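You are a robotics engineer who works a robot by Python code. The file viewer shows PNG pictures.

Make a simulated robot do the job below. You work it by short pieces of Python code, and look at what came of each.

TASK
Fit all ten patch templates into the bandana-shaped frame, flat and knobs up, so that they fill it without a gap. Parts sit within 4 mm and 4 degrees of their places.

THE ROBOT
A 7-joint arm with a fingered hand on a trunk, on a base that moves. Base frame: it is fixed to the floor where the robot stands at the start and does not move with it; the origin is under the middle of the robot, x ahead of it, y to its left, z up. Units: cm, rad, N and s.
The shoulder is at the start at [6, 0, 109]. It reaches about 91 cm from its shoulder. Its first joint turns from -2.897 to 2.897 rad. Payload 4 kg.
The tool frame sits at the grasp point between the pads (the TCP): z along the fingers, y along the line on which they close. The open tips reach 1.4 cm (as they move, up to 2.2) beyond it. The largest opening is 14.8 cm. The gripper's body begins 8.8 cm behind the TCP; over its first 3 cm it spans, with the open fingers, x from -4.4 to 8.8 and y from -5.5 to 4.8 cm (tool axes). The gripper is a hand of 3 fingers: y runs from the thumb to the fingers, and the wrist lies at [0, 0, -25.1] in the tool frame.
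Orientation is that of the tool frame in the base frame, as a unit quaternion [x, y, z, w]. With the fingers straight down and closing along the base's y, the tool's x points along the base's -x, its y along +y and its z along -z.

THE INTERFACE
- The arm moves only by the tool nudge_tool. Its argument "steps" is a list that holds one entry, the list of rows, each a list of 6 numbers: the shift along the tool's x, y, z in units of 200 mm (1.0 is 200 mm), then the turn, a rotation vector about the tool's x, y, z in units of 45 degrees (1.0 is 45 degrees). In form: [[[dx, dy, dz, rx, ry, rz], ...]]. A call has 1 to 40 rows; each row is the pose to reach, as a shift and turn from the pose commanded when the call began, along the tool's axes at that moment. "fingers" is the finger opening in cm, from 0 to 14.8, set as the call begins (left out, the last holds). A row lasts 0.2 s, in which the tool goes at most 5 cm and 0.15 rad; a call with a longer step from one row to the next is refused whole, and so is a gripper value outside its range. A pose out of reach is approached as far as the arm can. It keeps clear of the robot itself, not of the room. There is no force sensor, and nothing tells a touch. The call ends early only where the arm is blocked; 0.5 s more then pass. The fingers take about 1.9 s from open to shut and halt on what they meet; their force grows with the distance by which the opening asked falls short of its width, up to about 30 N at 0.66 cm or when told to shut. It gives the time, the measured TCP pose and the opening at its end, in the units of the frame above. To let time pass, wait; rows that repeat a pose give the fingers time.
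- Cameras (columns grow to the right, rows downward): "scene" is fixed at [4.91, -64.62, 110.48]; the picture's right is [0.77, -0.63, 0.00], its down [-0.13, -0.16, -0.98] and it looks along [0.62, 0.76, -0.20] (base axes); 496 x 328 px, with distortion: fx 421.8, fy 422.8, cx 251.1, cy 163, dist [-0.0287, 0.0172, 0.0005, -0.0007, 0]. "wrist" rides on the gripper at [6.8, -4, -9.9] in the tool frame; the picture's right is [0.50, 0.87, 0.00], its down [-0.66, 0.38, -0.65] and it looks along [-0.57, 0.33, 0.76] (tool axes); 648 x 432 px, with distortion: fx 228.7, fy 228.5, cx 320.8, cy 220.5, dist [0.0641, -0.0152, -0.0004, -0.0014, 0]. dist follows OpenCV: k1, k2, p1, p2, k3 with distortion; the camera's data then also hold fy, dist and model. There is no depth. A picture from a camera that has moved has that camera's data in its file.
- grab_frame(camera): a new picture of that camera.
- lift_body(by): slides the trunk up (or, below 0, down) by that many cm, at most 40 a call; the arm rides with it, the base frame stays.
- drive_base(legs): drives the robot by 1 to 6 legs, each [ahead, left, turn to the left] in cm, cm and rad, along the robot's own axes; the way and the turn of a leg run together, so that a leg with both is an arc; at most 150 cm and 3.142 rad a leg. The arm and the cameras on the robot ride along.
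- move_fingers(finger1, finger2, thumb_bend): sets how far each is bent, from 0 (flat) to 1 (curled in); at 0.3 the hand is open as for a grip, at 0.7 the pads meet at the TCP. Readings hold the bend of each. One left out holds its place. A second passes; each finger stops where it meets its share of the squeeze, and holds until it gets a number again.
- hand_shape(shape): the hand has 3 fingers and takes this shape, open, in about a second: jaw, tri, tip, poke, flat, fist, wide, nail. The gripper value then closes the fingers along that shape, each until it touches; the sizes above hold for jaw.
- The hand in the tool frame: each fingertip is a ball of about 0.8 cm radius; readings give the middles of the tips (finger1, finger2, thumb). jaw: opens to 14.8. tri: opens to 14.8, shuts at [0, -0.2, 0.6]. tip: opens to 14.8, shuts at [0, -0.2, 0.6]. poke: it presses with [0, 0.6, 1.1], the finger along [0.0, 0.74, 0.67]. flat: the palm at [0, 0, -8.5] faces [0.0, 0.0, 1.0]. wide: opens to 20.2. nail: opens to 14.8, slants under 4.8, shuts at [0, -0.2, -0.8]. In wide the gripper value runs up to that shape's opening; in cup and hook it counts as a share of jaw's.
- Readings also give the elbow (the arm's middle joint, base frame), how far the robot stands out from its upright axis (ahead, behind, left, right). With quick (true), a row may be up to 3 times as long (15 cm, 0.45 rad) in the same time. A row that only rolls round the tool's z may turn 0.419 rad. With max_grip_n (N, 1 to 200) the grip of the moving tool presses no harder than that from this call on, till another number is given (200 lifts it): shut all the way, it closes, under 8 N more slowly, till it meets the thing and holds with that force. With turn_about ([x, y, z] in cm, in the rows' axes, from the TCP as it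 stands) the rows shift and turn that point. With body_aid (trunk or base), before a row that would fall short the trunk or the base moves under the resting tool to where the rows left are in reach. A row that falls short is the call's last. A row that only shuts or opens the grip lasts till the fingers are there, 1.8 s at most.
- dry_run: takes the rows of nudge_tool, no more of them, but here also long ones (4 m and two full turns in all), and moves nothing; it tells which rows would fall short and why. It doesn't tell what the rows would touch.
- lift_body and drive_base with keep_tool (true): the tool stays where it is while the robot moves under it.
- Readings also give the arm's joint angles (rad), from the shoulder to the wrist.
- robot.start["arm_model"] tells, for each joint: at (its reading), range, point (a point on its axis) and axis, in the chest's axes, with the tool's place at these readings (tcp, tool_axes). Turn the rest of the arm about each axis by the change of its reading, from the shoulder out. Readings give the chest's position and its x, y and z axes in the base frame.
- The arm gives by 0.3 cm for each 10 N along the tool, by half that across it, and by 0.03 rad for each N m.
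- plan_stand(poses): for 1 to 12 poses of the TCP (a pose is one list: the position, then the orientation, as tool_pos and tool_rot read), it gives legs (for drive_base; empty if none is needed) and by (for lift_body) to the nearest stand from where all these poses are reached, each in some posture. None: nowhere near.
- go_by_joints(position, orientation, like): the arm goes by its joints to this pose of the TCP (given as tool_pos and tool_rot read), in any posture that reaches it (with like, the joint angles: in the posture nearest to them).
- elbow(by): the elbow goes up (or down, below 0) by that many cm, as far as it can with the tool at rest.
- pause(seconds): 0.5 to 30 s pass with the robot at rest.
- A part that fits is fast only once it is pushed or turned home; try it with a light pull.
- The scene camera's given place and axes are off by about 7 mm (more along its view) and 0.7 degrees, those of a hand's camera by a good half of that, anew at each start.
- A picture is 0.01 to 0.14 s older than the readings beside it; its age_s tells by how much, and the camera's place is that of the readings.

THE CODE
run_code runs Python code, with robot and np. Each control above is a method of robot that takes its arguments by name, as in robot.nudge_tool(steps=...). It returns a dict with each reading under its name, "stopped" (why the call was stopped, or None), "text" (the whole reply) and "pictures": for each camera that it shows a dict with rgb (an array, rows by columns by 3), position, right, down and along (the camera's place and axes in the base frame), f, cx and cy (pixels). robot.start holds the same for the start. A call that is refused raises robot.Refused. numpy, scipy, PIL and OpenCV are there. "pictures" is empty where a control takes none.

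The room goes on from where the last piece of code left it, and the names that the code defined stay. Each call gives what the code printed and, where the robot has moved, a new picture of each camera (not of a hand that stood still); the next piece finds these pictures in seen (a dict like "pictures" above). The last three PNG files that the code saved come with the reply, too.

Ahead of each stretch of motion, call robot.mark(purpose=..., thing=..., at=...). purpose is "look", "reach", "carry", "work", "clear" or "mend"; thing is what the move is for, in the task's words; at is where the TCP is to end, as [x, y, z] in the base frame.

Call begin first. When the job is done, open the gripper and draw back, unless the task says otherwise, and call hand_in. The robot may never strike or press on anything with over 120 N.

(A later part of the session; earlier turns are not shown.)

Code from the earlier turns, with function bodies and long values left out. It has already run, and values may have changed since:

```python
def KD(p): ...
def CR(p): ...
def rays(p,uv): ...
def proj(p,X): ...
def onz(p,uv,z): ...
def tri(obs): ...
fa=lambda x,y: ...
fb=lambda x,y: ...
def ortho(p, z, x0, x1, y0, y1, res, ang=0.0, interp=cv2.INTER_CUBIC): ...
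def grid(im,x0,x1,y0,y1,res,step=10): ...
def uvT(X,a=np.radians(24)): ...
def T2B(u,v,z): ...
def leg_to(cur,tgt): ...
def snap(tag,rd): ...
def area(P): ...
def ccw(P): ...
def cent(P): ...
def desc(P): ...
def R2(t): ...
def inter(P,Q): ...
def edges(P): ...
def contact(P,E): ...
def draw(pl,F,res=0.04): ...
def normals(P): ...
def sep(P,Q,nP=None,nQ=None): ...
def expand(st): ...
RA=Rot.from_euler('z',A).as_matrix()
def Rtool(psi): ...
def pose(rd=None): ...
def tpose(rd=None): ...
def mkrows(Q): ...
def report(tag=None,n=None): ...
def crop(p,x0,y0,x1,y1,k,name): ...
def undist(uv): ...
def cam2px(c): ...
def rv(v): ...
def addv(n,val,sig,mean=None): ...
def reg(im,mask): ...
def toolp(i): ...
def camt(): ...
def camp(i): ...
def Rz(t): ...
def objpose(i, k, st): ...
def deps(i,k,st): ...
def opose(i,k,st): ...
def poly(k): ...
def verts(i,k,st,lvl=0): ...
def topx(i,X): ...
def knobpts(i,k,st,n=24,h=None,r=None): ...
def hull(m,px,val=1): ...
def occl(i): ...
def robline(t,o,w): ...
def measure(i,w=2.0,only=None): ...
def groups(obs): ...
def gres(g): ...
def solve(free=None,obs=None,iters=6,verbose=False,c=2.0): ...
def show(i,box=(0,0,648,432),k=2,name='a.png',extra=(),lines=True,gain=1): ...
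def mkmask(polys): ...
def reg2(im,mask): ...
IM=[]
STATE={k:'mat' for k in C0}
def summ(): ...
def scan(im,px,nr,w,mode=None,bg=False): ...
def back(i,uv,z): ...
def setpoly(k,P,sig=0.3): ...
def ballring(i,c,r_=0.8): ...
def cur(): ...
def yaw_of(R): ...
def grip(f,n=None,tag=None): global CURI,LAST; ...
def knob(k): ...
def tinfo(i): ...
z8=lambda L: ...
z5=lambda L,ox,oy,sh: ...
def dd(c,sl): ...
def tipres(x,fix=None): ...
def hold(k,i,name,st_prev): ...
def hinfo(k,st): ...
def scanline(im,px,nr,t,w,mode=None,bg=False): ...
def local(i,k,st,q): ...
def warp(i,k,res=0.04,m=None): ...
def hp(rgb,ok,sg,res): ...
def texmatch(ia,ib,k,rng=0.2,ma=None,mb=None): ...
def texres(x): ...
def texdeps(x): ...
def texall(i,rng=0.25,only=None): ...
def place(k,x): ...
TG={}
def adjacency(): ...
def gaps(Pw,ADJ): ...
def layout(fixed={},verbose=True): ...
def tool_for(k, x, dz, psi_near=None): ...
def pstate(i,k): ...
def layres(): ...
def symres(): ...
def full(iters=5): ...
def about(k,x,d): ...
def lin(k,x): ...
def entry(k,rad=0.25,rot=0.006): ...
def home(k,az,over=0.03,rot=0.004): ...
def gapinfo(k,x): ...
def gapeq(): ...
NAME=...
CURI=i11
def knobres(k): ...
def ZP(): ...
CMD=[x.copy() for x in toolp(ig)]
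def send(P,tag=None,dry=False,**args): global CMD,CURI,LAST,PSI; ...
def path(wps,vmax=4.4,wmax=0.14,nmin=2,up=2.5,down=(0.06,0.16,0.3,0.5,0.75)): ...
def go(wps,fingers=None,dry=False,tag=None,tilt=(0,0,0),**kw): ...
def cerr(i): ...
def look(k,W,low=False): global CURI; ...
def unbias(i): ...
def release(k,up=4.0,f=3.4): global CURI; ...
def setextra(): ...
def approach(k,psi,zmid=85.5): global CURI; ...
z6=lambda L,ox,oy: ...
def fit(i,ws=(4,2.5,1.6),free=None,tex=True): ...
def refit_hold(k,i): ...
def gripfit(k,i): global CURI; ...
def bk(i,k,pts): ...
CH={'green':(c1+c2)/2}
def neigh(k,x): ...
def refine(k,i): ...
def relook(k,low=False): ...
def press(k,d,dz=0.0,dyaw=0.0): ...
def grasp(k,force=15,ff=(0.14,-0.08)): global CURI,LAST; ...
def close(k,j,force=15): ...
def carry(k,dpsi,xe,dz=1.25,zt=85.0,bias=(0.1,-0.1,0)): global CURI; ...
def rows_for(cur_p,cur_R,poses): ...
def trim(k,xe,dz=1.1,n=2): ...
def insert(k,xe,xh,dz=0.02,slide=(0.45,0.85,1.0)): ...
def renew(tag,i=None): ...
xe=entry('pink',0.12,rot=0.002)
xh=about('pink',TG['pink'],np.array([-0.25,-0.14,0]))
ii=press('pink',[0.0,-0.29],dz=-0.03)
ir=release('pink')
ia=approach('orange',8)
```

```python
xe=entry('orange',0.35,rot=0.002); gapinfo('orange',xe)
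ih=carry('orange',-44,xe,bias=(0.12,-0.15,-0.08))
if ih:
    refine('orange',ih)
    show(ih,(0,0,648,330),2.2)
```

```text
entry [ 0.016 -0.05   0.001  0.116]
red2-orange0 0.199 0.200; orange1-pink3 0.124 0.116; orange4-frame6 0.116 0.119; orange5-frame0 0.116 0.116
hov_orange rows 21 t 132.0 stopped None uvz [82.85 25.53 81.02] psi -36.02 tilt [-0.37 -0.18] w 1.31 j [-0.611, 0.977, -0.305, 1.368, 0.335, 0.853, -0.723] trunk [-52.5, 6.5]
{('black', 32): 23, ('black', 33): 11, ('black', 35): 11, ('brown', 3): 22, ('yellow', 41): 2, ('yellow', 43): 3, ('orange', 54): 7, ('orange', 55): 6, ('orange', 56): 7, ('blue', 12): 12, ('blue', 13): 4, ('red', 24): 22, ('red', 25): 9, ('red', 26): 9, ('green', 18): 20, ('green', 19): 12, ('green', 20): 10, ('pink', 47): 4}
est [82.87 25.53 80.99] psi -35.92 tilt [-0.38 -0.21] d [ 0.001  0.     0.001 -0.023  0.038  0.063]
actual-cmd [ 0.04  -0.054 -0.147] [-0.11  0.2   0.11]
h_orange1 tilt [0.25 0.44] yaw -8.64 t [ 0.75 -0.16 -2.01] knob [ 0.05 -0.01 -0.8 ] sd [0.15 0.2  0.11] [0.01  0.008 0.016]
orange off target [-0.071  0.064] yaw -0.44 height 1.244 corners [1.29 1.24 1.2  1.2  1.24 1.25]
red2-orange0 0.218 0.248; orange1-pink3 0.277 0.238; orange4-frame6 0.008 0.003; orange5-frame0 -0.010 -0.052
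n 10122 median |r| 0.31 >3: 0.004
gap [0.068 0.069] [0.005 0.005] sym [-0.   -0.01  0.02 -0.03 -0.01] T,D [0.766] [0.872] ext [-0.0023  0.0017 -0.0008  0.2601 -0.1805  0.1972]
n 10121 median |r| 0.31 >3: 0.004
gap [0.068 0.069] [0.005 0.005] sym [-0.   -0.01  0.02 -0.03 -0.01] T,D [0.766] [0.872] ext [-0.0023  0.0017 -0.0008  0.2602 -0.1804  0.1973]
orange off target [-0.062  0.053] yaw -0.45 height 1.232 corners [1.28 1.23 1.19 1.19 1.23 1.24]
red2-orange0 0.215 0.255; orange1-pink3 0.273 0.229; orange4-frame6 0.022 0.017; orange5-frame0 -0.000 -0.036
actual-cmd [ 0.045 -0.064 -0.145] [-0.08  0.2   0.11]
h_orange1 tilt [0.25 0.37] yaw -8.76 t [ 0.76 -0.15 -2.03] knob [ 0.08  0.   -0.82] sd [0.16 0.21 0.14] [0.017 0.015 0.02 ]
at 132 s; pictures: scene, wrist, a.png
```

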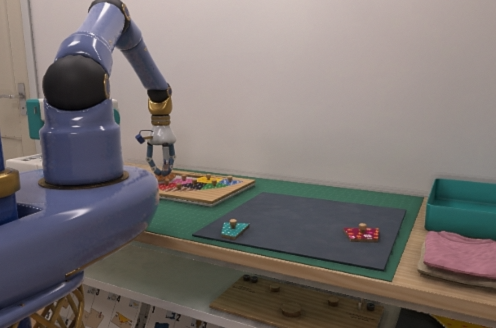

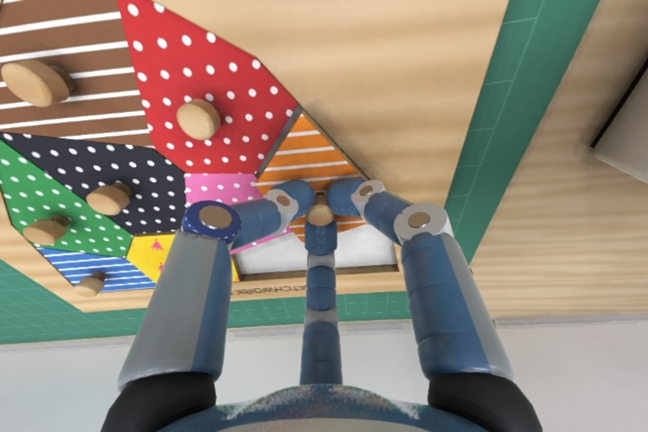

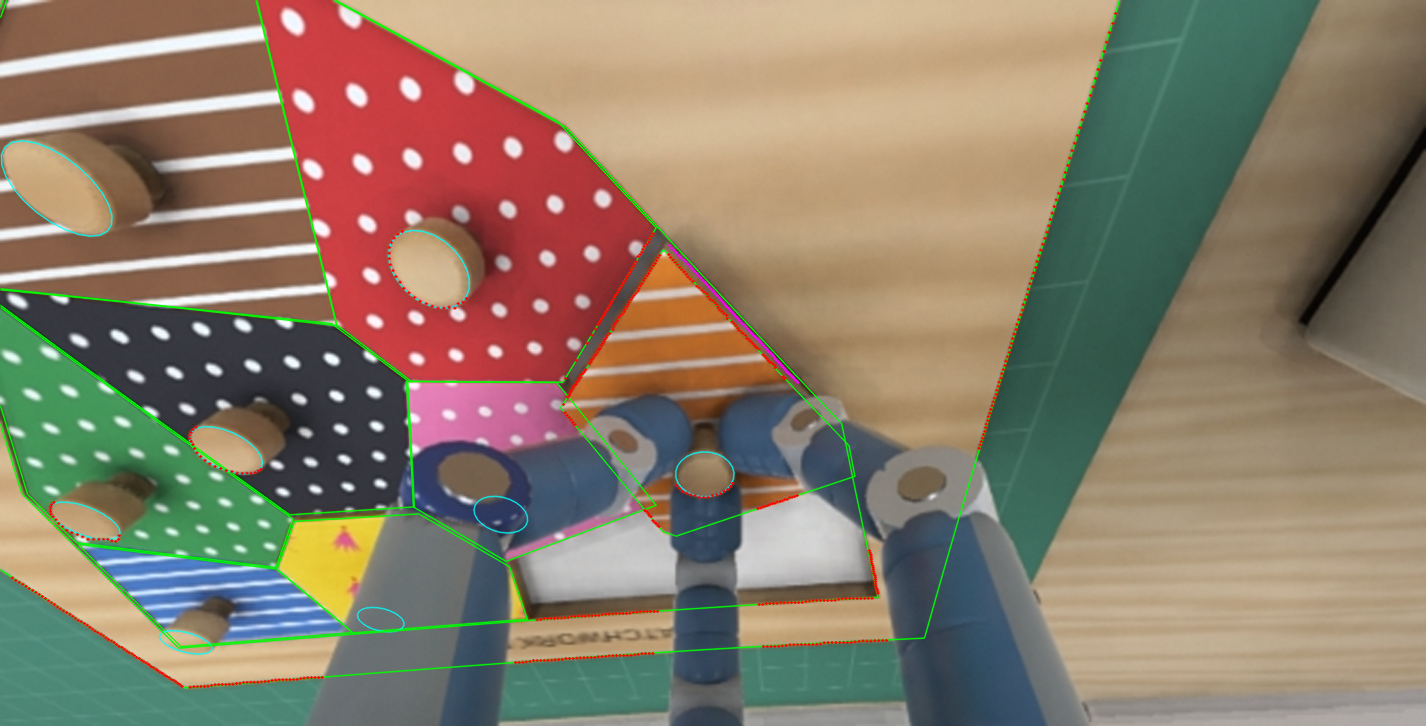

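```python
def trim(k,xe,dz=1.0,gain=(1.3,1.4),tilt=False):
    i=CURI; Ra,pa=toolp(i); we,tl=tool_for(k,xe,dz); R,p=CMD
    x=pstate(i,k); c=cent(poly(k)); Ro,to=objpose(i,k,STATE[k]); cw=to+Ro@np.r_[c,0]
    d=np.r_[(xe[:2]+R2(xe[2])@c-cw[:2])*gain,ZP()+dz-cw[2]]; dy=(xe[2]-x[2]+np.pi)%(2*np.pi)-np.pi
    print('trim by',d.round(3),round(np.degrees(dy),2))
    W=send([(p+d*f,Rz(dy*f)@R) for f in (0.6,1.0)],'trim_'+k); return look(k,W)
xe=entry('orange',0.35,rot=0.002); ih=trim('orange',xe,dz=1.0)
```

```text
entry [ 0.029 -0.045 -0.001  0.119]
orange off target [-0.062  0.053] yaw -0.45 height 1.232 corners [1.28 1.23 1.19 1.19 1.23 1.24]
trim by [ 0.119 -0.137 -0.232] 0.4
trim_orange rows 2 t 132.7 stopped None uvz [83.13 25.45 80.73] psi -36.02 tilt [-0.37 -0.18] w 1.31 j [-0.606, 0.984, -0.304, 1.36, 0.335, 0.853, -0.724] trunk [-52.5, 6.5]
{('black', 32): 23, ('black', 33): 11, ('black', 35): 11, ('brown', 3): 20, ('yellow', 41): 2, ('yellow', 43): 3, ('orange', 54): 8, ('orange', 55): 6, ('orange', 56): 7, ('blue', 12): 10, ('blue', 13): 5, ('red', 24): 22, ('red', 25): 9, ('red', 26): 9, ('green', 18): 19, ('green', 19): 11, ('green', 20): 9, ('pink', 47): 5}
est [83.06 25.42 80.79] psi -35.88 tilt [-0.31 -0.13] d [ 0.001 -0.001  0.001 -0.114 -0.007  0.042]
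actual-cmd [ 0.116 -0.024 -0.115] [-0.03  0.13 -0.25]
h_orange2 tilt [0.18 0.54] yaw -8.78 t [ 0.75 -0.16 -2.01] knob [ 0.07  0.   -0.8 ] sd [0.14 0.19 0.11] [0.01  0.007 0.015]
orange off target [ 0.119 -0.039] yaw -0.43 height 1.048 corners [1.1  1.04 0.99 0.99 1.05 1.06]
red2-orange0 0.270 0.309; orange1-pink3 0.119 0.077; orange4-frame6 0.152 0.148; orange5-frame0 0.184 0.150
at 133 s; pictures: scene, wrist
```

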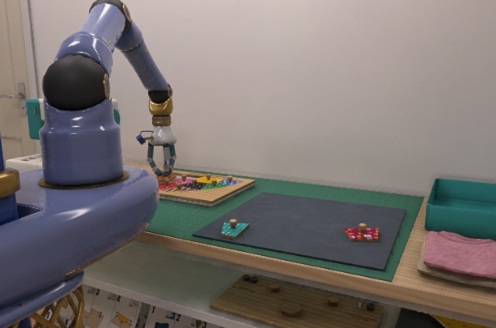

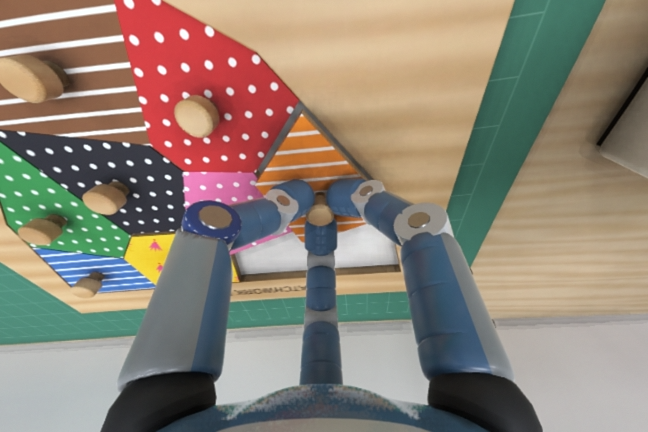

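```python
def lower(k,dz,d=(0,0),n=3):
    R,p=CMD; dd=np.r_[d,-dz]
    W=send([(p+dd*f,R) for f in np.linspace(0,1,n+1)[1:]],'low_'+k); return look(k,W,low=True)
def height(i,k): return verts(i,k,IM[i]['st'][k])[:,2]-ZP()
def settle(k,d,extra=0.0):
    R,p=CMD; h=height(CURI,k).mean()+extra; d=np.array(d,float)
    W=send([(p+np.r_[d*f,-h*g],R) for f,g in ((0,0.55),(0.3,0.95),(0.75,1),(1,1))],'in_'+k); return look(k,W,low=True)
ii=lower('orange',0.52,n=2); h=height(ii,'orange')
if h.max()<0.68:
    xh=home('orange',205,over=0); x=pstate(ii,'orange'); c=cent(poly('orange'))
    d=(xh[:2]+R2(xh[2])@c)-(x[:2]+R2(x[2])@c); print(d)
    ii=settle('orange',d+[-0.04,0.02])
show(ii,(160,60,480,300),4,lines=False,gain=1.2)
```

```text
low_orange rows 2 t 133.6 stopped None uvz [83.17 25.26 80.28] psi -36.02 tilt [-0.37 -0.18] w 1.3 j [-0.602, 0.991, -0.3, 1.363, 0.337, 0.843, -0.728] trunk [-52.5, 6.5]
{('black', 32): 22, ('black', 33): 10, ('black', 35): 10, ('brown', 3): 19, ('yellow', 41): 2, ('yellow', 43): 2, ('orange', 54): 8, ('orange', 55): 6, ('orange', 56): 8, ('blue', 12): 10, ('blue', 13): 5, ('red', 24): 22, ('red', 25): 9, ('red', 26): 9, ('green', 18): 16, ('green', 19): 10, ('green', 20): 8, ('pink', 47): 4}
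est [83.05 25.32 80.27] psi -35.88 tilt [-0.34 -0.15] d [ 0.    -0.     0.001 -0.081  0.072 -0.   ]
actual-cmd [ 0.104 -0.123 -0.107] [-0.05  0.15 -0.25]
h_orange3 tilt [0.26 1.27] yaw -8.76 t [ 0.74 -0.19 -1.99] knob [ 0.08 -0.03 -0.77] sd [0.41 0.73 0.42] [0.026 0.018 0.025]
orange off target [ 0.079 -0.158] yaw -0.41 height 0.569 corners [0.67 0.54 0.46 0.46 0.59 0.61]
red2-orange0 0.156 0.194; orange1-pink3 0.023 -0.018; orange4-frame6 0.258 0.254; orange5-frame0 0.252 0.219
home [-0.227 -0.097  0.   ] gaps [-0.    0.01  0.18  0.17  0.11  0.11 -0.    0.  ]
orange off target [ 0.079 -0.158] yaw -0.41 height 0.569 corners [0.67 0.54 0.46 0.46 0.59 0.61]
[-0.30537336  0.060699  ]
in_orange rows 4 t 134.6 stopped None uvz [82.71 25.36 79.75] psi -35.9 tilt [-0.27 -0.24] w 1.3 j [-0.607, 0.995, -0.297, 1.375, 0.337, 0.829, -0.724] trunk [-52.5, 6.5]
{('black', 32): 22, ('black', 33): 10, ('black', 35): 10, ('brown', 3): 19, ('yellow', 41): 2, ('yellow', 43): 3, ('orange', 54): 7, ('orange', 55): 5, ('orange', 56): 7, ('red', 24): 23, ('red', 25): 9, ('red', 26): 10, ('green', 18): 15, ('green', 19): 9, ('green', 20): 7}
est [82.75 25.43 79.79] psi -35.87 tilt [-0.32 -0.17] d [0.002 0.001 0.001 0.006 0.055 0.053]
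actual-cmd [ 0.151 -0.102 -0.038] [-0.06  0.14 -0.24]
h_orange4 tilt [0.54 1.02] yaw -8.12 t [ 0.75 -0.18 -1.98] knob [ 0.08 -0.03 -0.76] sd [0.43 0.8  0.43] [0.026 0.019 0.025]
orange off target [-0.21  -0.057] yaw 0.24 height 0.088 corners [0.15 0.05 0.   0.01 0.13 0.14]
red2-orange0 0.045 0.043; orange1-pink3 0.205 0.207; orange4-frame6 0.062 0.068; orange5-frame0 -0.030 -0.005
at 135 s; pictures: scene, wrist, a.png
```

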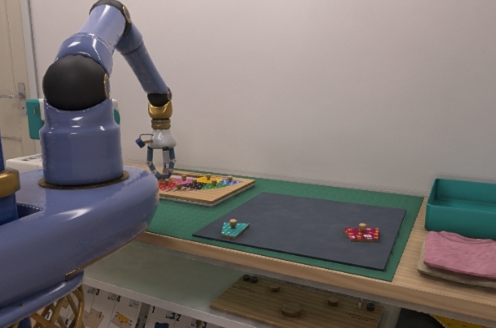

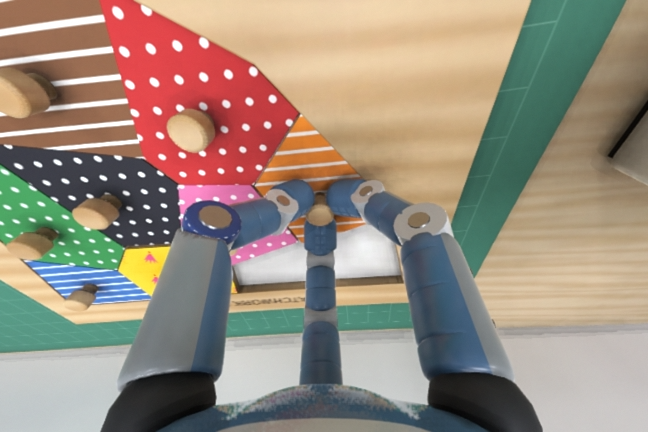

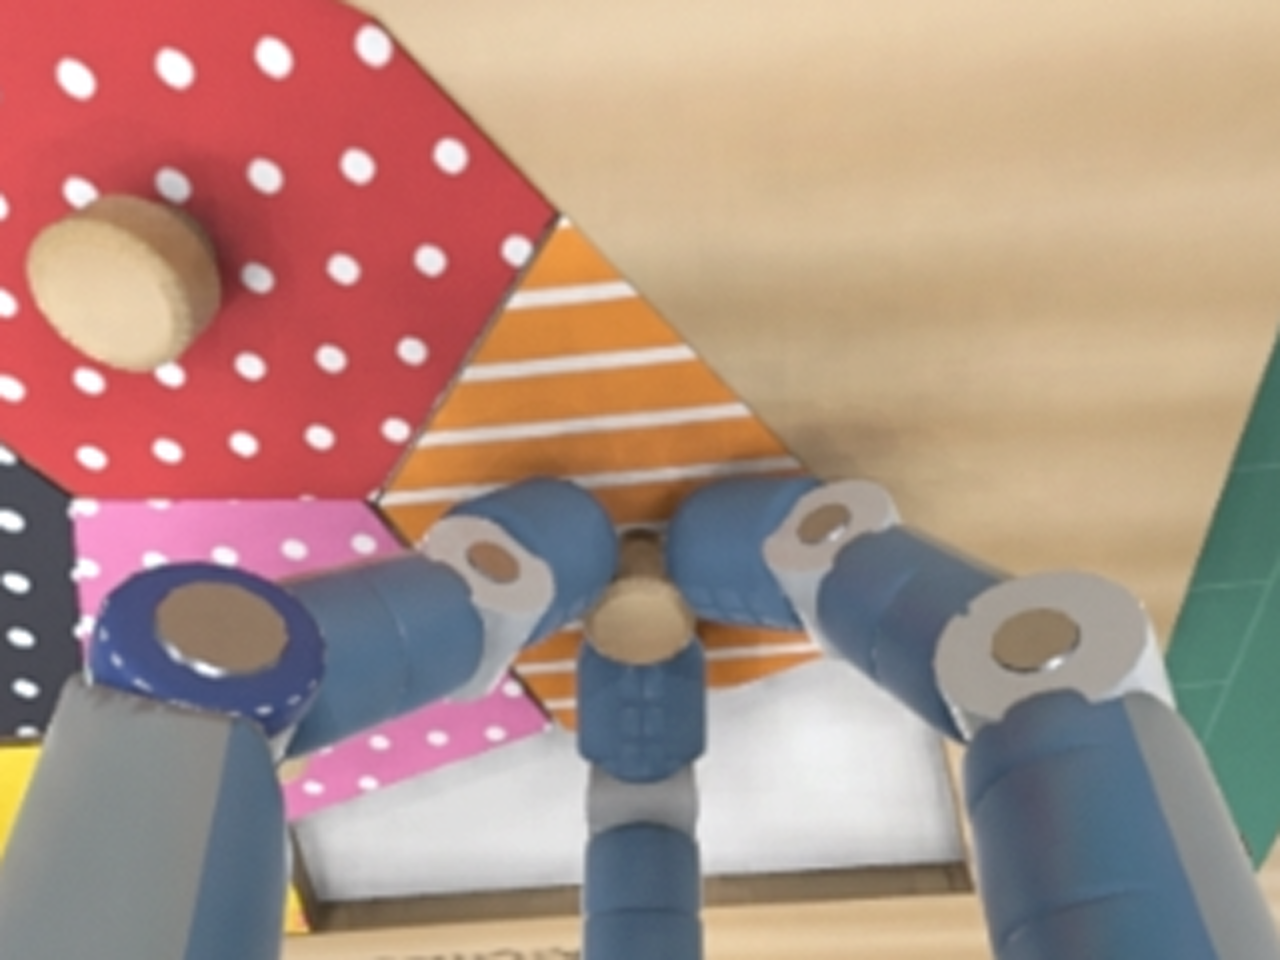

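```python
ir=release('orange'); show(ir,(120,20,520,290),3.4,'a.png',lines=False,gain=1.2)
ia=approach('teal',-125,zmid=86); print(desc(poly('teal')))
if ia: show(ia,(210,60,450,250),5,'b.png'); show(ia,(210,60,450,250),5,'c.png',lines=False)
```

```text
orange off target [-0.21  -0.057] yaw 0.24 height 0.088 corners [0.15 0.05 0.   0.01 0.13 0.14]
rel_orange rows 6 t 137.0 stopped None uvz [82.75 25.55 83.68] psi -35.9 tilt [-0.27 -0.24] w 3.46 j [-0.614, 0.922, -0.309, 1.381, 0.314, 0.895, -0.71] trunk [-52.5, 6.5]
{('black', 32): 14, ('black', 33): 7, ('black', 35): 6, ('brown', 3): 26, ('orange', 54): 19, ('orange', 55): 5, ('orange', 56): 7, ('blue', 12): 6, ('blue', 13): 3, ('red', 24): 22, ('red', 25): 9, ('red', 26): 10, ('green', 18): 12, ('green', 19): 10, ('green', 20): 9}
actual-cmd [ 0.164 -0.063 -0.106] [-0.04  0.14 -0.3 ]
n 11656 median |r| 0.3 >3: 0.004
gap [0.069 0.07 ] [0.005 0.005] sym [-0.   -0.02  0.02 -0.03 -0.01] T,D [0.765] [0.873] ext [-0.0023  0.0017 -0.0007  0.2615 -0.1807  0.1997]
brown off target [-0.051  0.005] yaw 0.05 height 0.0 corners [0. 0. 0. 0. 0.]
blue off target [ 0.08  -0.042] yaw 0.16 height 0.0 corners [0. 0. 0. 0.]
green off target [ 0.057 -0.07 ] yaw 0.17 height 0.0 corners [0. 0. 0. 0. 0.]
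red off target [-0.12  -0.092] yaw 0.05 height 0.0 corners [0. 0. 0. 0. 0. 0.]
black off target [-0.155 -0.126] yaw 0.45 height 0.0 corners [0. 0. 0. 0. 0.]
yellow off target [ 0.1   -0.122] yaw 0.01 height 0.0 corners [0. 0. 0. 0. 0. 0.]
pink off target [-0.195 -0.21 ] yaw 0.25 height 0.0 corners [0. 0. 0. 0. 0.]
orange off target [-0.173 -0.07 ] yaw 0.02 height 0.0 corners [0. 0. 0. 0. 0. 0.]
red2-orange0 0.045 0.054; orange1-pink3 0.190 0.179; orange4-frame6 0.095 0.097; orange5-frame0 0.011 0.018
hover_teal rows 14 t 140.3 stopped None uvz [ 56.05 -16.14  84.13] psi -124.95 tilt [-0.05 -0.25] w 3.46 j [0.066, 0.48, -0.661, 2.433, 0.759, 0.421, -0.761] trunk [-52.5, 6.5]
n 11718 median |r| 0.3 >3: 0.004
gap [0.069 0.07 ] [0.005 0.005] sym [-0.   -0.02  0.02 -0.03 -0.01] T,D [0.766] [0.873] ext [-0.0023  0.0017 -0.0007  0.2615 -0.1803  0.1995]
est [ 56.09 -16.16  84.08] psi -125.02 tilt [ 0.08 -0.19] d [ 0.001 -0.002 -0.001  0.023 -0.016  0.04 ]
actual-cmd [ 0.087 -0.142  0.075] [-0.19 -0.08 -0.02]
<118> 3.48 <82> 8.40 <78> 5.95 <82> 7.08
at 140 s; pictures: scene, wrist, a.png, b.png, c.png
```

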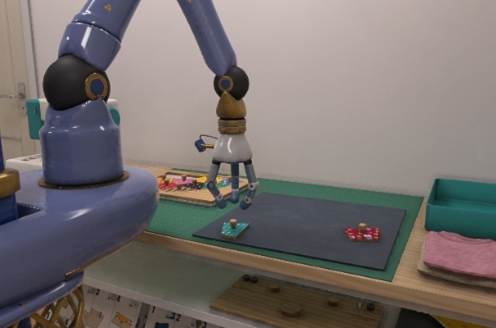

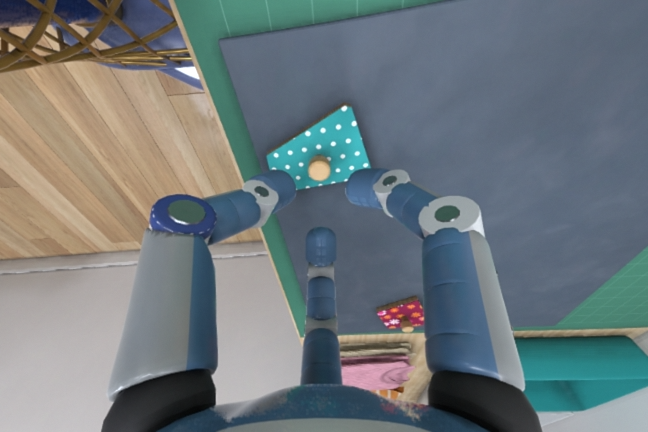

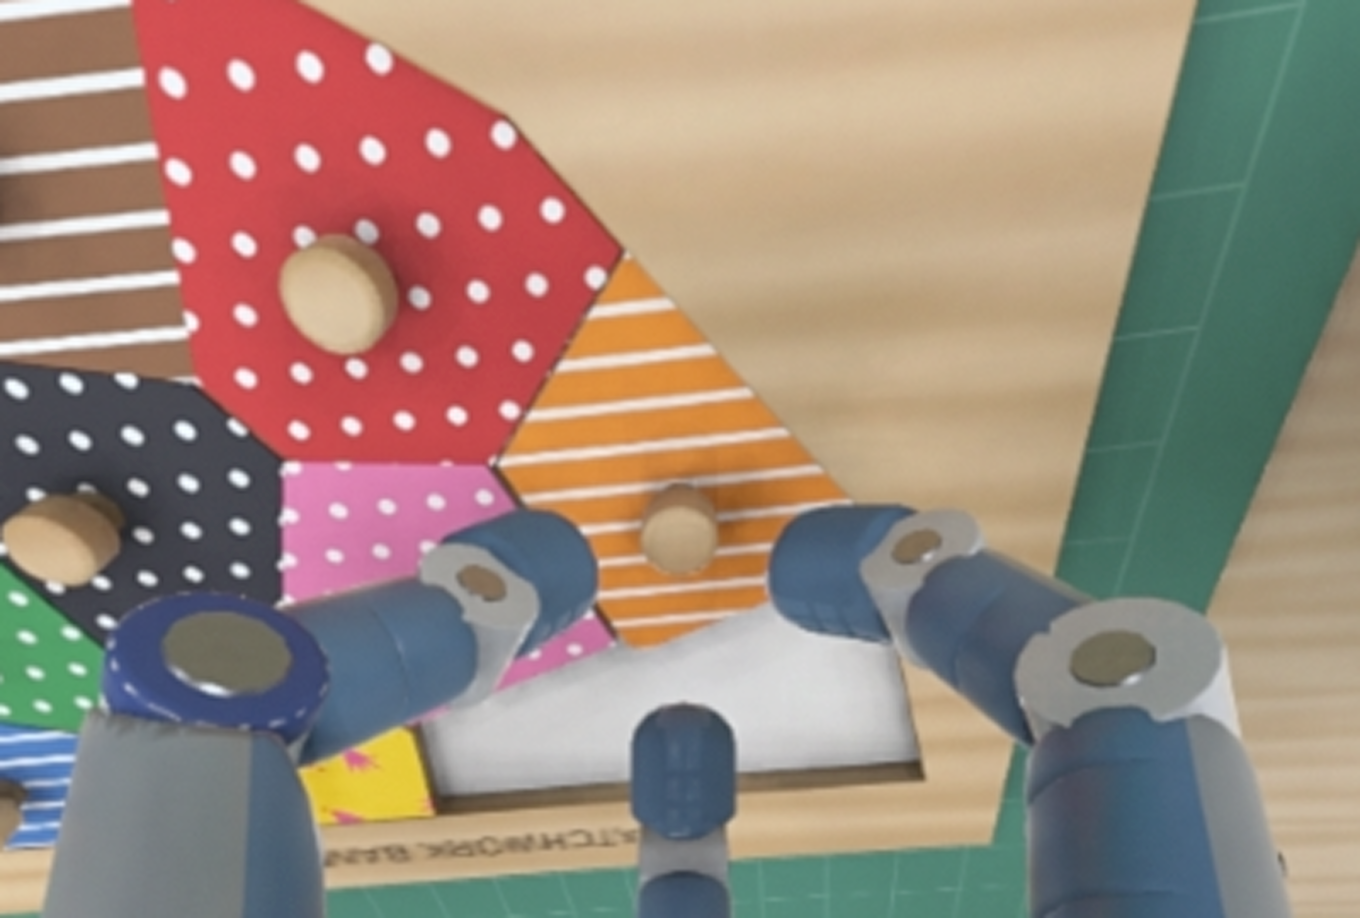

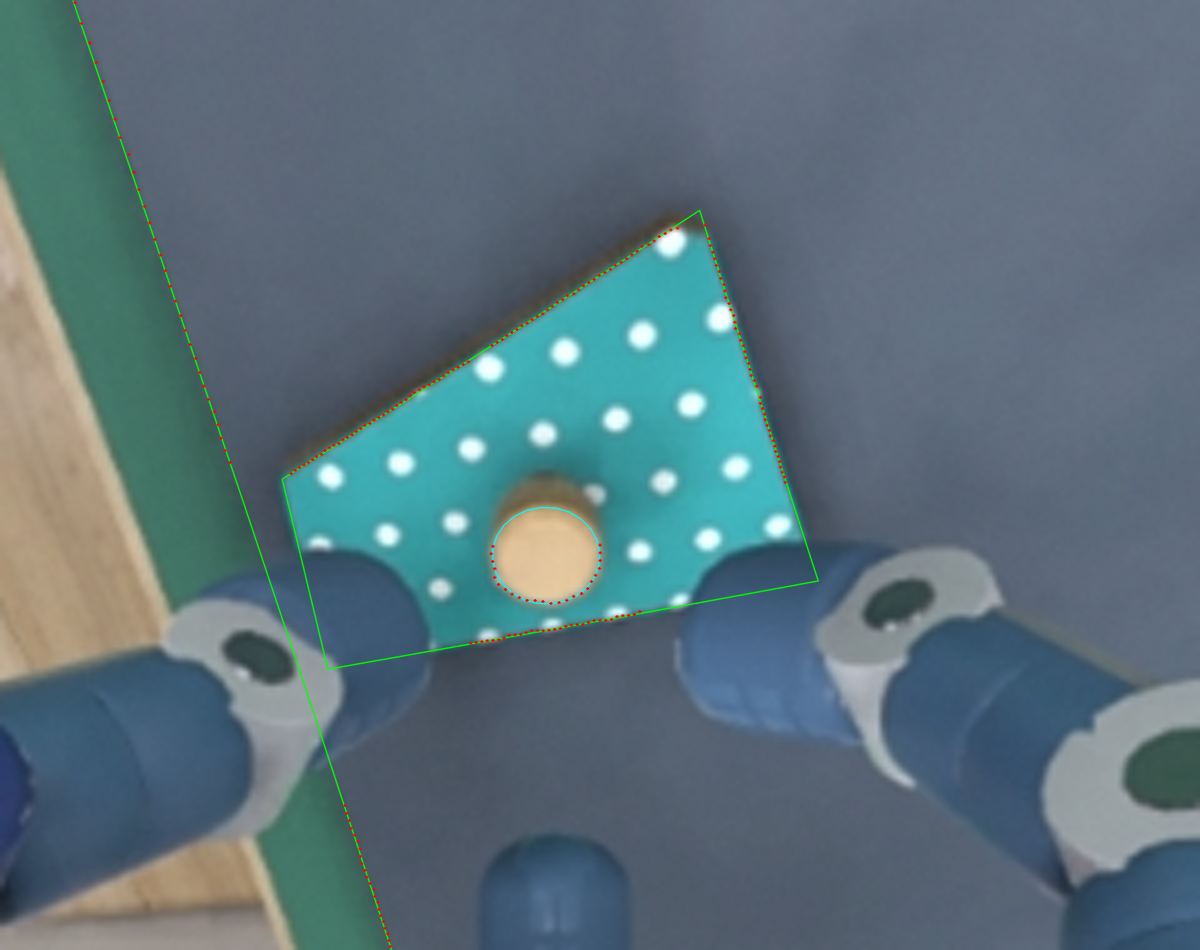

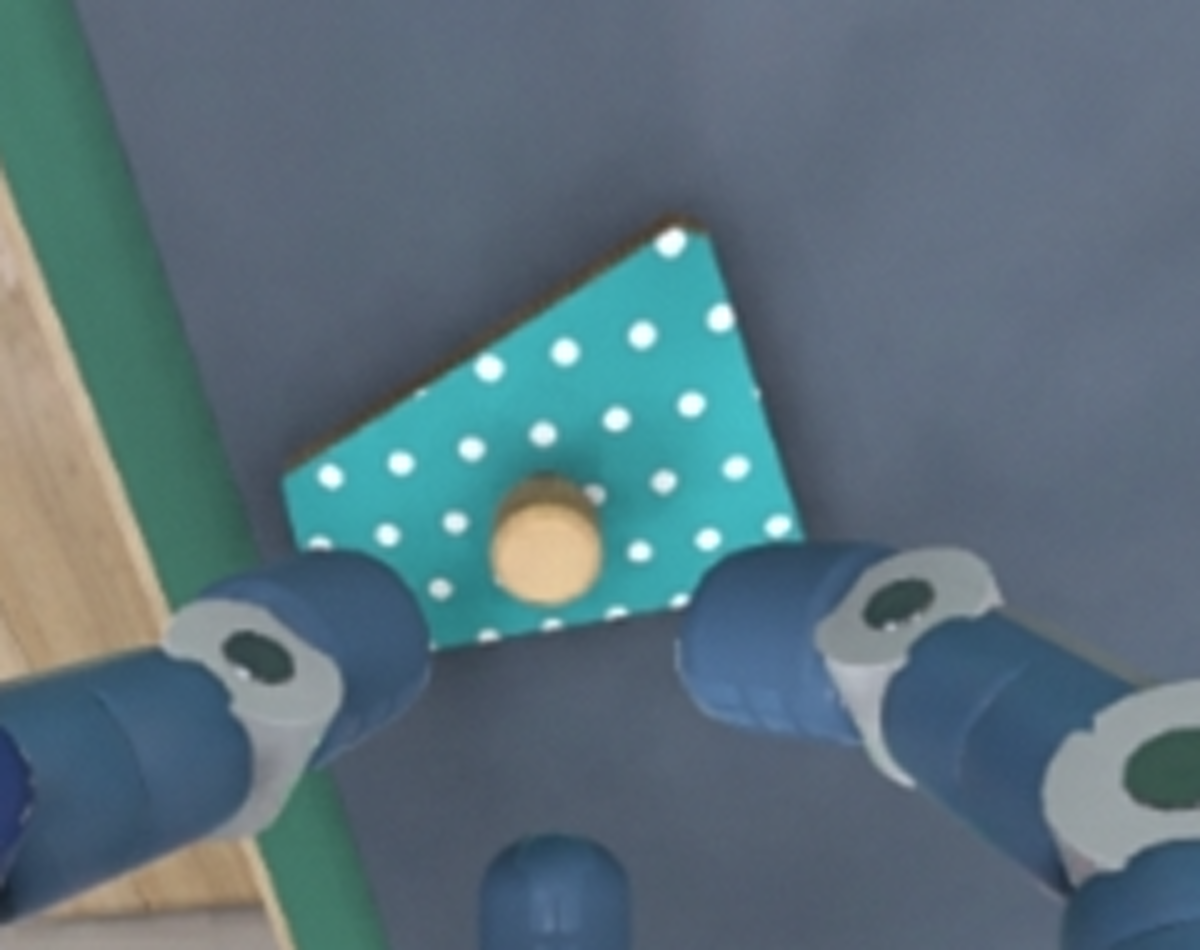

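```python
CH['teal']=bk(ia,'teal',z5([(676,225),(708,234)],210,60,0))
cw=CH['teal']@R2(TG['teal'][2]).T+TG['teal'][:2]; Po=place('orange',TG['orange']); n,d=normals(Po); print(cw,cw@n[2]-d[2],Po[2],Po[3],n[2])
ig=grasp('teal',ff=(0.05,-0.05))
if ig:
    show(ig,(190,60,450,270),5,'c.png')
    xe=entry('teal',0.3,rot=0.002); gapinfo('teal',xe)
    ih=carry('teal',84,xe,dz=1.15,bias=(0.13,-0.12,-0.12))
    if ih:
        refine('teal',ih)
        show(ih,(0,0,648,330),2.2)
```

```text
[[86.86805383 23.61097917]
 [87.05921934 24.0118534 ]] [ 0.03084946 -0.009182  ] [86.82975541 23.60687575] [87.08158667 24.0315719 ] [ 0.86014986 -0.5100414 ]
down_teal rows 5 t 141.8 stopped None uvz [ 55.85 -16.11  79.29] psi -124.95 tilt [-0.05 -0.25] w 3.46 j [0.293, 0.595, -0.403, 2.428, 0.97, 0.265, -0.965] trunk [-52.5, 6.5]
est [ 55.93 -16.07  79.29] psi -124.71 tilt [-0.13 -0.22] d [ 0.002  0.002  0.004 -0.011  0.026  0.003]
actual-cmd [ 0.049 -0.206  0.027] [-0.22  0.13  0.29]
knob [ 55.99 -16.01] moved [ 0.023 -0.035  0.003]
grip_teal rows 2 t 143.6 stopped None uvz [ 55.86 -16.12  79.24] psi -124.95 tilt [-0.05 -0.25] w 1.16 j [0.297, 0.597, -0.4, 2.428, 0.972, 0.264, -0.967] trunk [-52.5, 6.5]
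[[1.25, 0.75, 0.62], [-0.99, 0.66, 0.6], [-0.02, -1.47, 0.58]]
{('teal', 62): 4, ('teal', 63): 4}
est [ 55.9  -16.07  79.19] psi -124.66 tilt [-0.03 -0.31] d [-0.     0.     0.005 -0.043  0.031 -0.055]
h_teal0 tilt [-0.15  0.28] yaw 124.14 t [-0.67  0.04 -1.84] knob [-0.13 -0.08 -0.64] sd [0. 0. 0.] [0. 0. 0.]
shift on gripping [-0.092  0.114 -0.012]
entry [-0.035 -0.065 -0.001  0.108]
teal3-pink2 0.285 0.258; teal0-yellow2 0.118 0.108; teal1-frame5 0.108 0.108; teal9-orange2 0.147 0.108
hov_teal rows 17 t 147.5 stopped None uvz [90.66 21.25 80.78] psi -40.75 tilt [0.57 0.05] w 1.17 j [-0.461, 1.136, -0.325, 1.04, 0.347, 1.005, -0.716] trunk [-52.5, 6.5]
{('black', 32): 18, ('black', 33): 9, ('black', 35): 10, ('yellow', 41): 8, ('orange', 54): 5, ('orange', 55): 2, ('blue', 12): 15, ('blue', 13): 7, ('teal', 62): 4, ('teal', 63): 4, ('teal', 64): 4, ('green', 18): 13, ('green', 19): 5, ('green', 20): 4, ('pink', 47): 19, ('pink', 48): 11, ('pink', 49): 6}
est [90.6  21.12 80.68] psi -40.77 tilt [0.42 0.07] d [ 0.002  0.002 -0.001 -0.061 -0.064  0.009]
actual-cmd [ 0.323 -0.071 -0.165] [-0.15 -0.06 -0.32]
h_teal1 tilt [-0.06 -0.08] yaw 125.42 t [-0.69  0.02 -1.81] knob [-0.16 -0.09 -0.61] sd [0.3  0.31 0.15] [0.008 0.007 0.018]
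teal off target [ 0.142 -0.006] yaw 0.89 height 1.136 corners [1.13 1.16 1.15 1.11]
teal3-pink2 0.427 0.482; teal0-yellow2 0.199 0.229; teal1-frame5 -0.122 -0.024; teal9-orange2 0.265 0.218
n 12160 median |r| 0.31 >3: 0.003
gap [0.07  0.071] [0.005 0.005] sym [-0.01 -0.01  0.03 -0.04 -0.01] T,D [0.765] [0.873] ext [-0.0022  0.0018 -0.0008  0.2599 -0.1833  0.2   ]
n 12158 median |r| 0.3 >3: 0.003
gap [0.07  0.071] [0.005 0.005] sym [-0.01 -0.01  0.03 -0.04 -0.01] T,D [0.765] [0.873] ext [-0.0022  0.0018 -0.0008  0.2599 -0.1834  0.2   ]
teal off target [ 0.154 -0.028] yaw 0.9 height 1.12 corners [1.11 1.14 1.14 1.09]
teal3-pink2 0.420 0.493; teal0-yellow2 0.195 0.223; teal1-frame5 -0.133 -0.033; teal9-orange2 0.282 0.235
actual-cmd [ 0.33  -0.084 -0.165] [-0.14 -0.12 -0.33]
h_teal1 tilt [-0.06 -0.07] yaw 125.45 t [-0.68  0.02 -1.83] knob [-0.15 -0.08 -0.63] sd [0.31 0.31 0.17] [0.015 0.014 0.024]
at 147 s; pictures: scene, wrist, c.png, a.png
```

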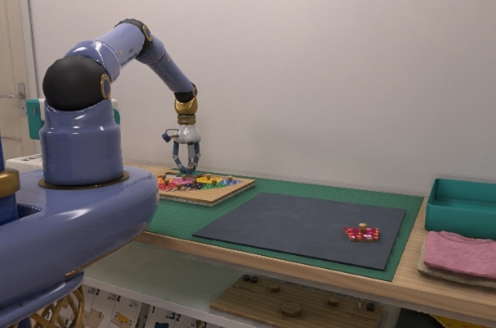

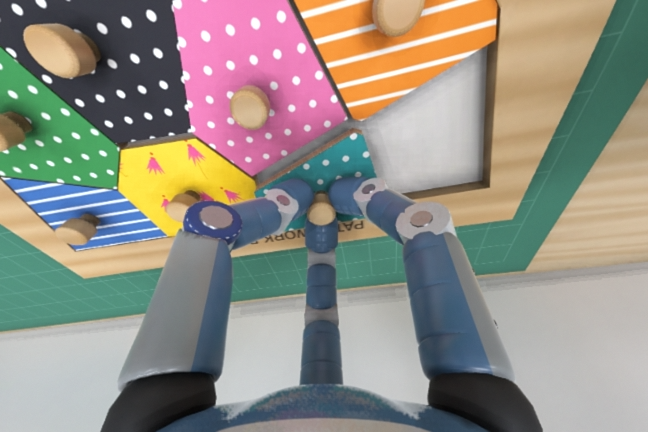

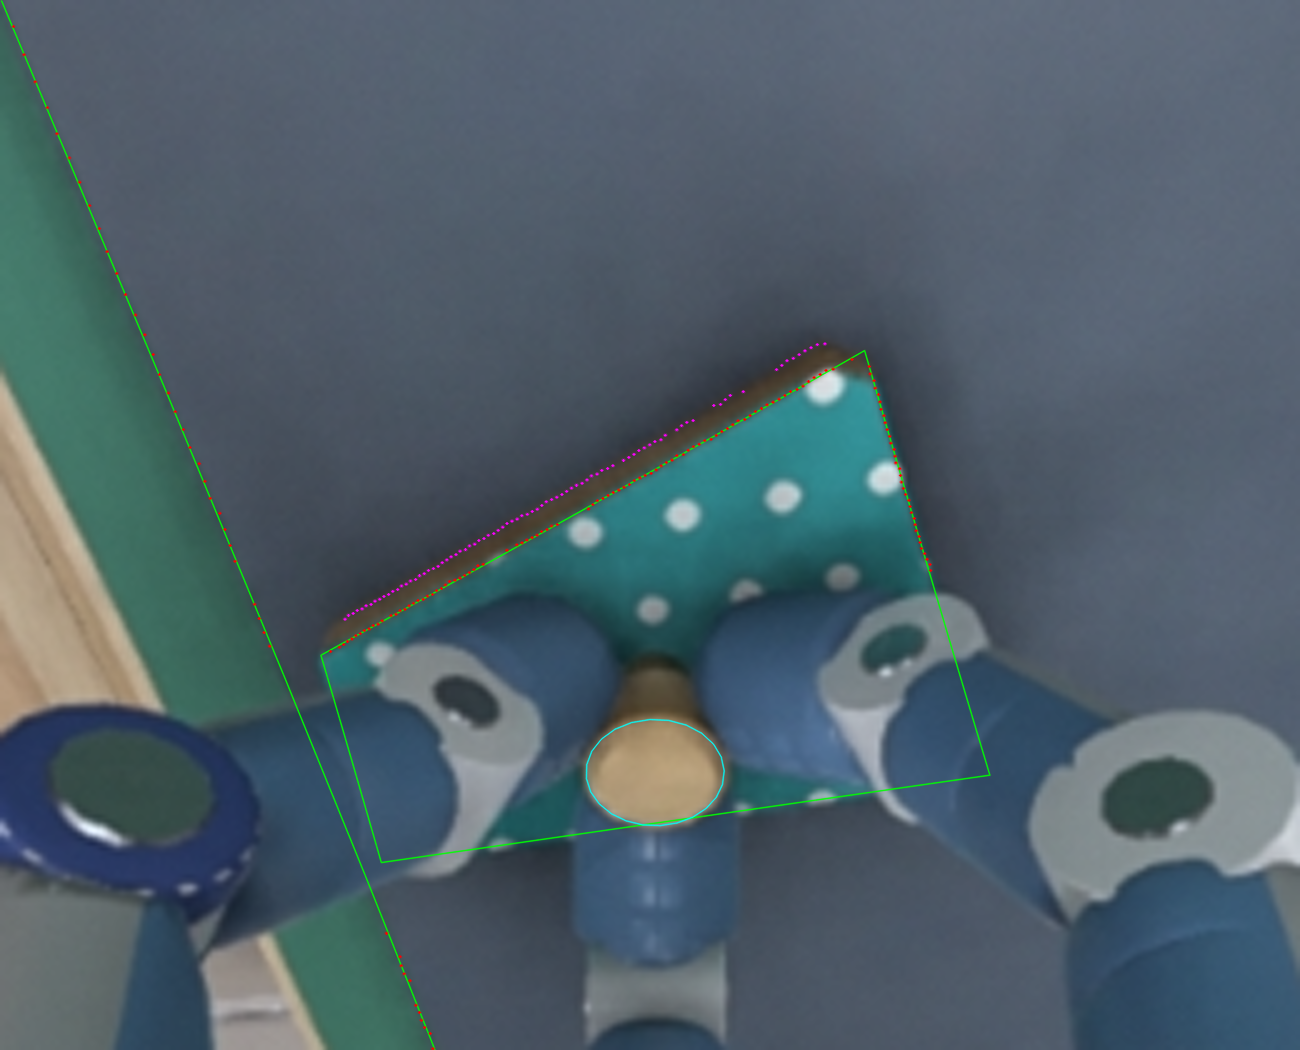

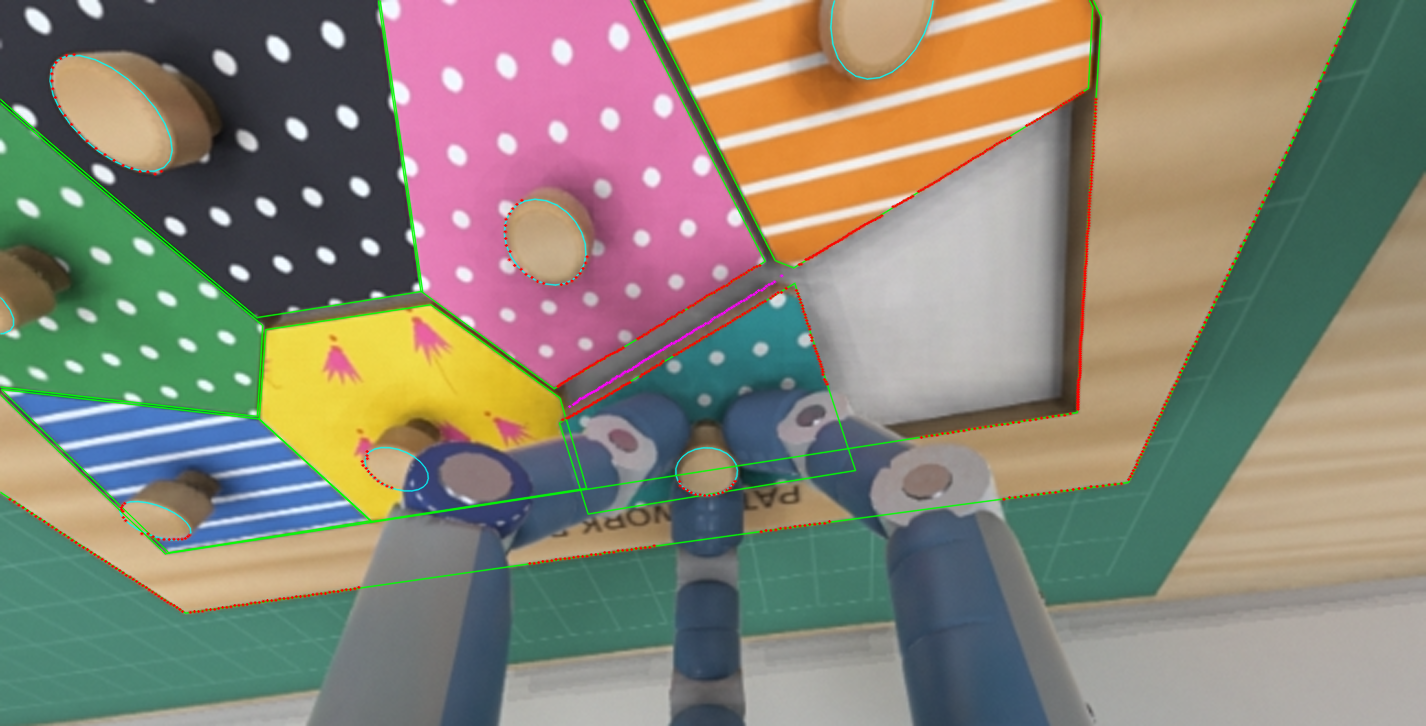

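```python
xe=about('teal',entry('teal',0.3,rot=0.001),np.array([-0.025,0.02,0])); gapinfo('teal',xe)
ih=trim('teal',xe,dz=0.98,gain=(1.0,1.0))
```

```text
entry [-0.036 -0.078 -0.001  0.109]
teal3-pink2 0.253 0.243; teal0-yellow2 0.139 0.126; teal1-frame5 0.134 0.136; teal9-orange2 0.117 0.078
teal off target [ 0.154 -0.028] yaw 0.9 height 1.12 corners [1.11 1.14 1.14 1.09]
trim by [-0.215 -0.03  -0.14 ] -0.96
trim_teal rows 2 t 148.3 stopped None uvz [90.1 21.1 80.5] psi -41.33 tilt [0.47 0.11] w 1.13 j [-0.466, 1.127, -0.326, 1.065, 0.351, 0.991, -0.712] trunk [-52.5, 6.5]
{('black', 32): 20, ('black', 33): 9, ('black', 35): 11, ('yellow', 41): 7, ('yellow', 43): 3, ('orange', 54): 6, ('orange', 55): 2, ('blue', 12): 14, ('blue', 13): 7, ('teal', 62): 4, ('teal', 63): 4, ('teal', 64): 5, ('green', 18): 14, ('green', 19): 6, ('green', 20): 5, ('pink', 47): 19, ('pink', 48): 11, ('pink', 49): 6}
est [90.28 21.03 80.5 ] psi -41.3 tilt [0.45 0.07] d [ 0.     0.001  0.     0.153 -0.055  0.   ]
actual-cmd [ 0.226 -0.131 -0.204] [-0.15 -0.09  0.11]
h_teal2 tilt [ 0.09 -0.21] yaw 125.29 t [-0.68  0.01 -1.82] knob [-0.16 -0.09 -0.62] sd [0.3  0.3  0.15] [0.008 0.007 0.018]
teal off target [-0.17  -0.107] yaw 0.22 height 0.948 corners [0.94 0.98 0.97 0.91]
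teal3-pink2 0.121 0.135; teal0-yellow2 0.076 0.075; teal1-frame5 0.228 0.258; teal9-orange2 0.047 0.005
at 148 s; pictures: scene, wrist
```

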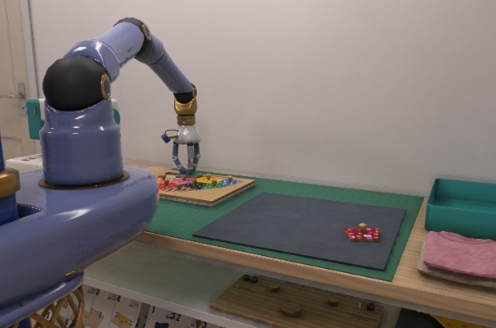

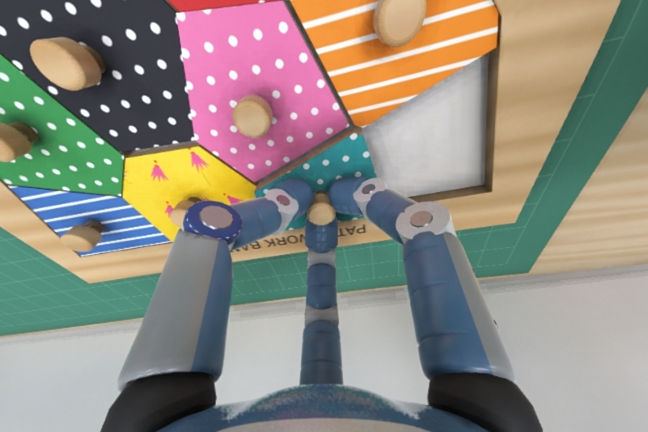

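```python
def lower2(k,d,dz,dyaw=0.0):
    R,p=CMD; R1=Rz(dyaw)@R
    W=send([(p+np.r_[d,-dz*f],R1) for f in (0.0,0.45,1.0)],'low_'+k); return look(k,W,low=True)
ii=lower2('teal',np.array([0.10,0.04]),0.45,np.radians(-0.2)); h=height(ii,'teal')
if h.max()<0.68:
    xh=home('teal',-80,over=0); x=pstate(ii,'teal'); c=cent(poly('teal'))
    d=(xh[:2]+R2(xh[2])@c)-(x[:2]+R2(x[2])@c); print(d)
    ii=settle('teal',d*[0.6,1]+[0,-0.05])
show(ii,(160,60,480,300),4,lines=False,gain=1.2)
```

```text
low_teal rows 3 t 149.4 stopped None uvz [90.32 21.12 80.32] psi -41.8 tilt [0.63 0.14] w 1.13 j [-0.464, 1.136, -0.325, 1.059, 0.353, 0.988, -0.703] trunk [-52.5, 6.5]
{('black', 32): 19, ('black', 33): 9, ('black', 35): 11, ('yellow', 41): 5, ('yellow', 43): 2, ('orange', 54): 5, ('orange', 55): 2, ('blue', 12): 15, ('blue', 13): 7, ('teal', 62): 4, ('teal', 63): 4, ('teal', 64): 5, ('green', 18): 13, ('green', 19): 5, ('green', 20): 4, ('pink', 47): 19, ('pink', 48): 11, ('pink', 49): 6}
est [90.32 20.98 80.18] psi -41.78 tilt [0.44 0.06] d [ 0.     0.002 -0.001 -0.025 -0.079 -0.041]
actual-cmd [ 0.157 -0.22  -0.074] [-0.15 -0.08 -0.17]
h_teal3 tilt [ 0.75 -0.66] yaw 125.29 t [-0.68  0.02 -1.81] knob [-0.16 -0.1  -0.61] sd [0.69 0.62 0.27] [0.01  0.01  0.022]
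teal off target [-0.134 -0.154] yaw -0.26 height 0.642 corners [0.6  0.69 0.71 0.56]
teal3-pink2 0.161 0.134; teal0-yellow2 0.035 0.013; teal1-frame5 0.219 0.200; teal9-orange2 0.104 0.067
at 149 s; pictures: scene, wrist, a.png
```

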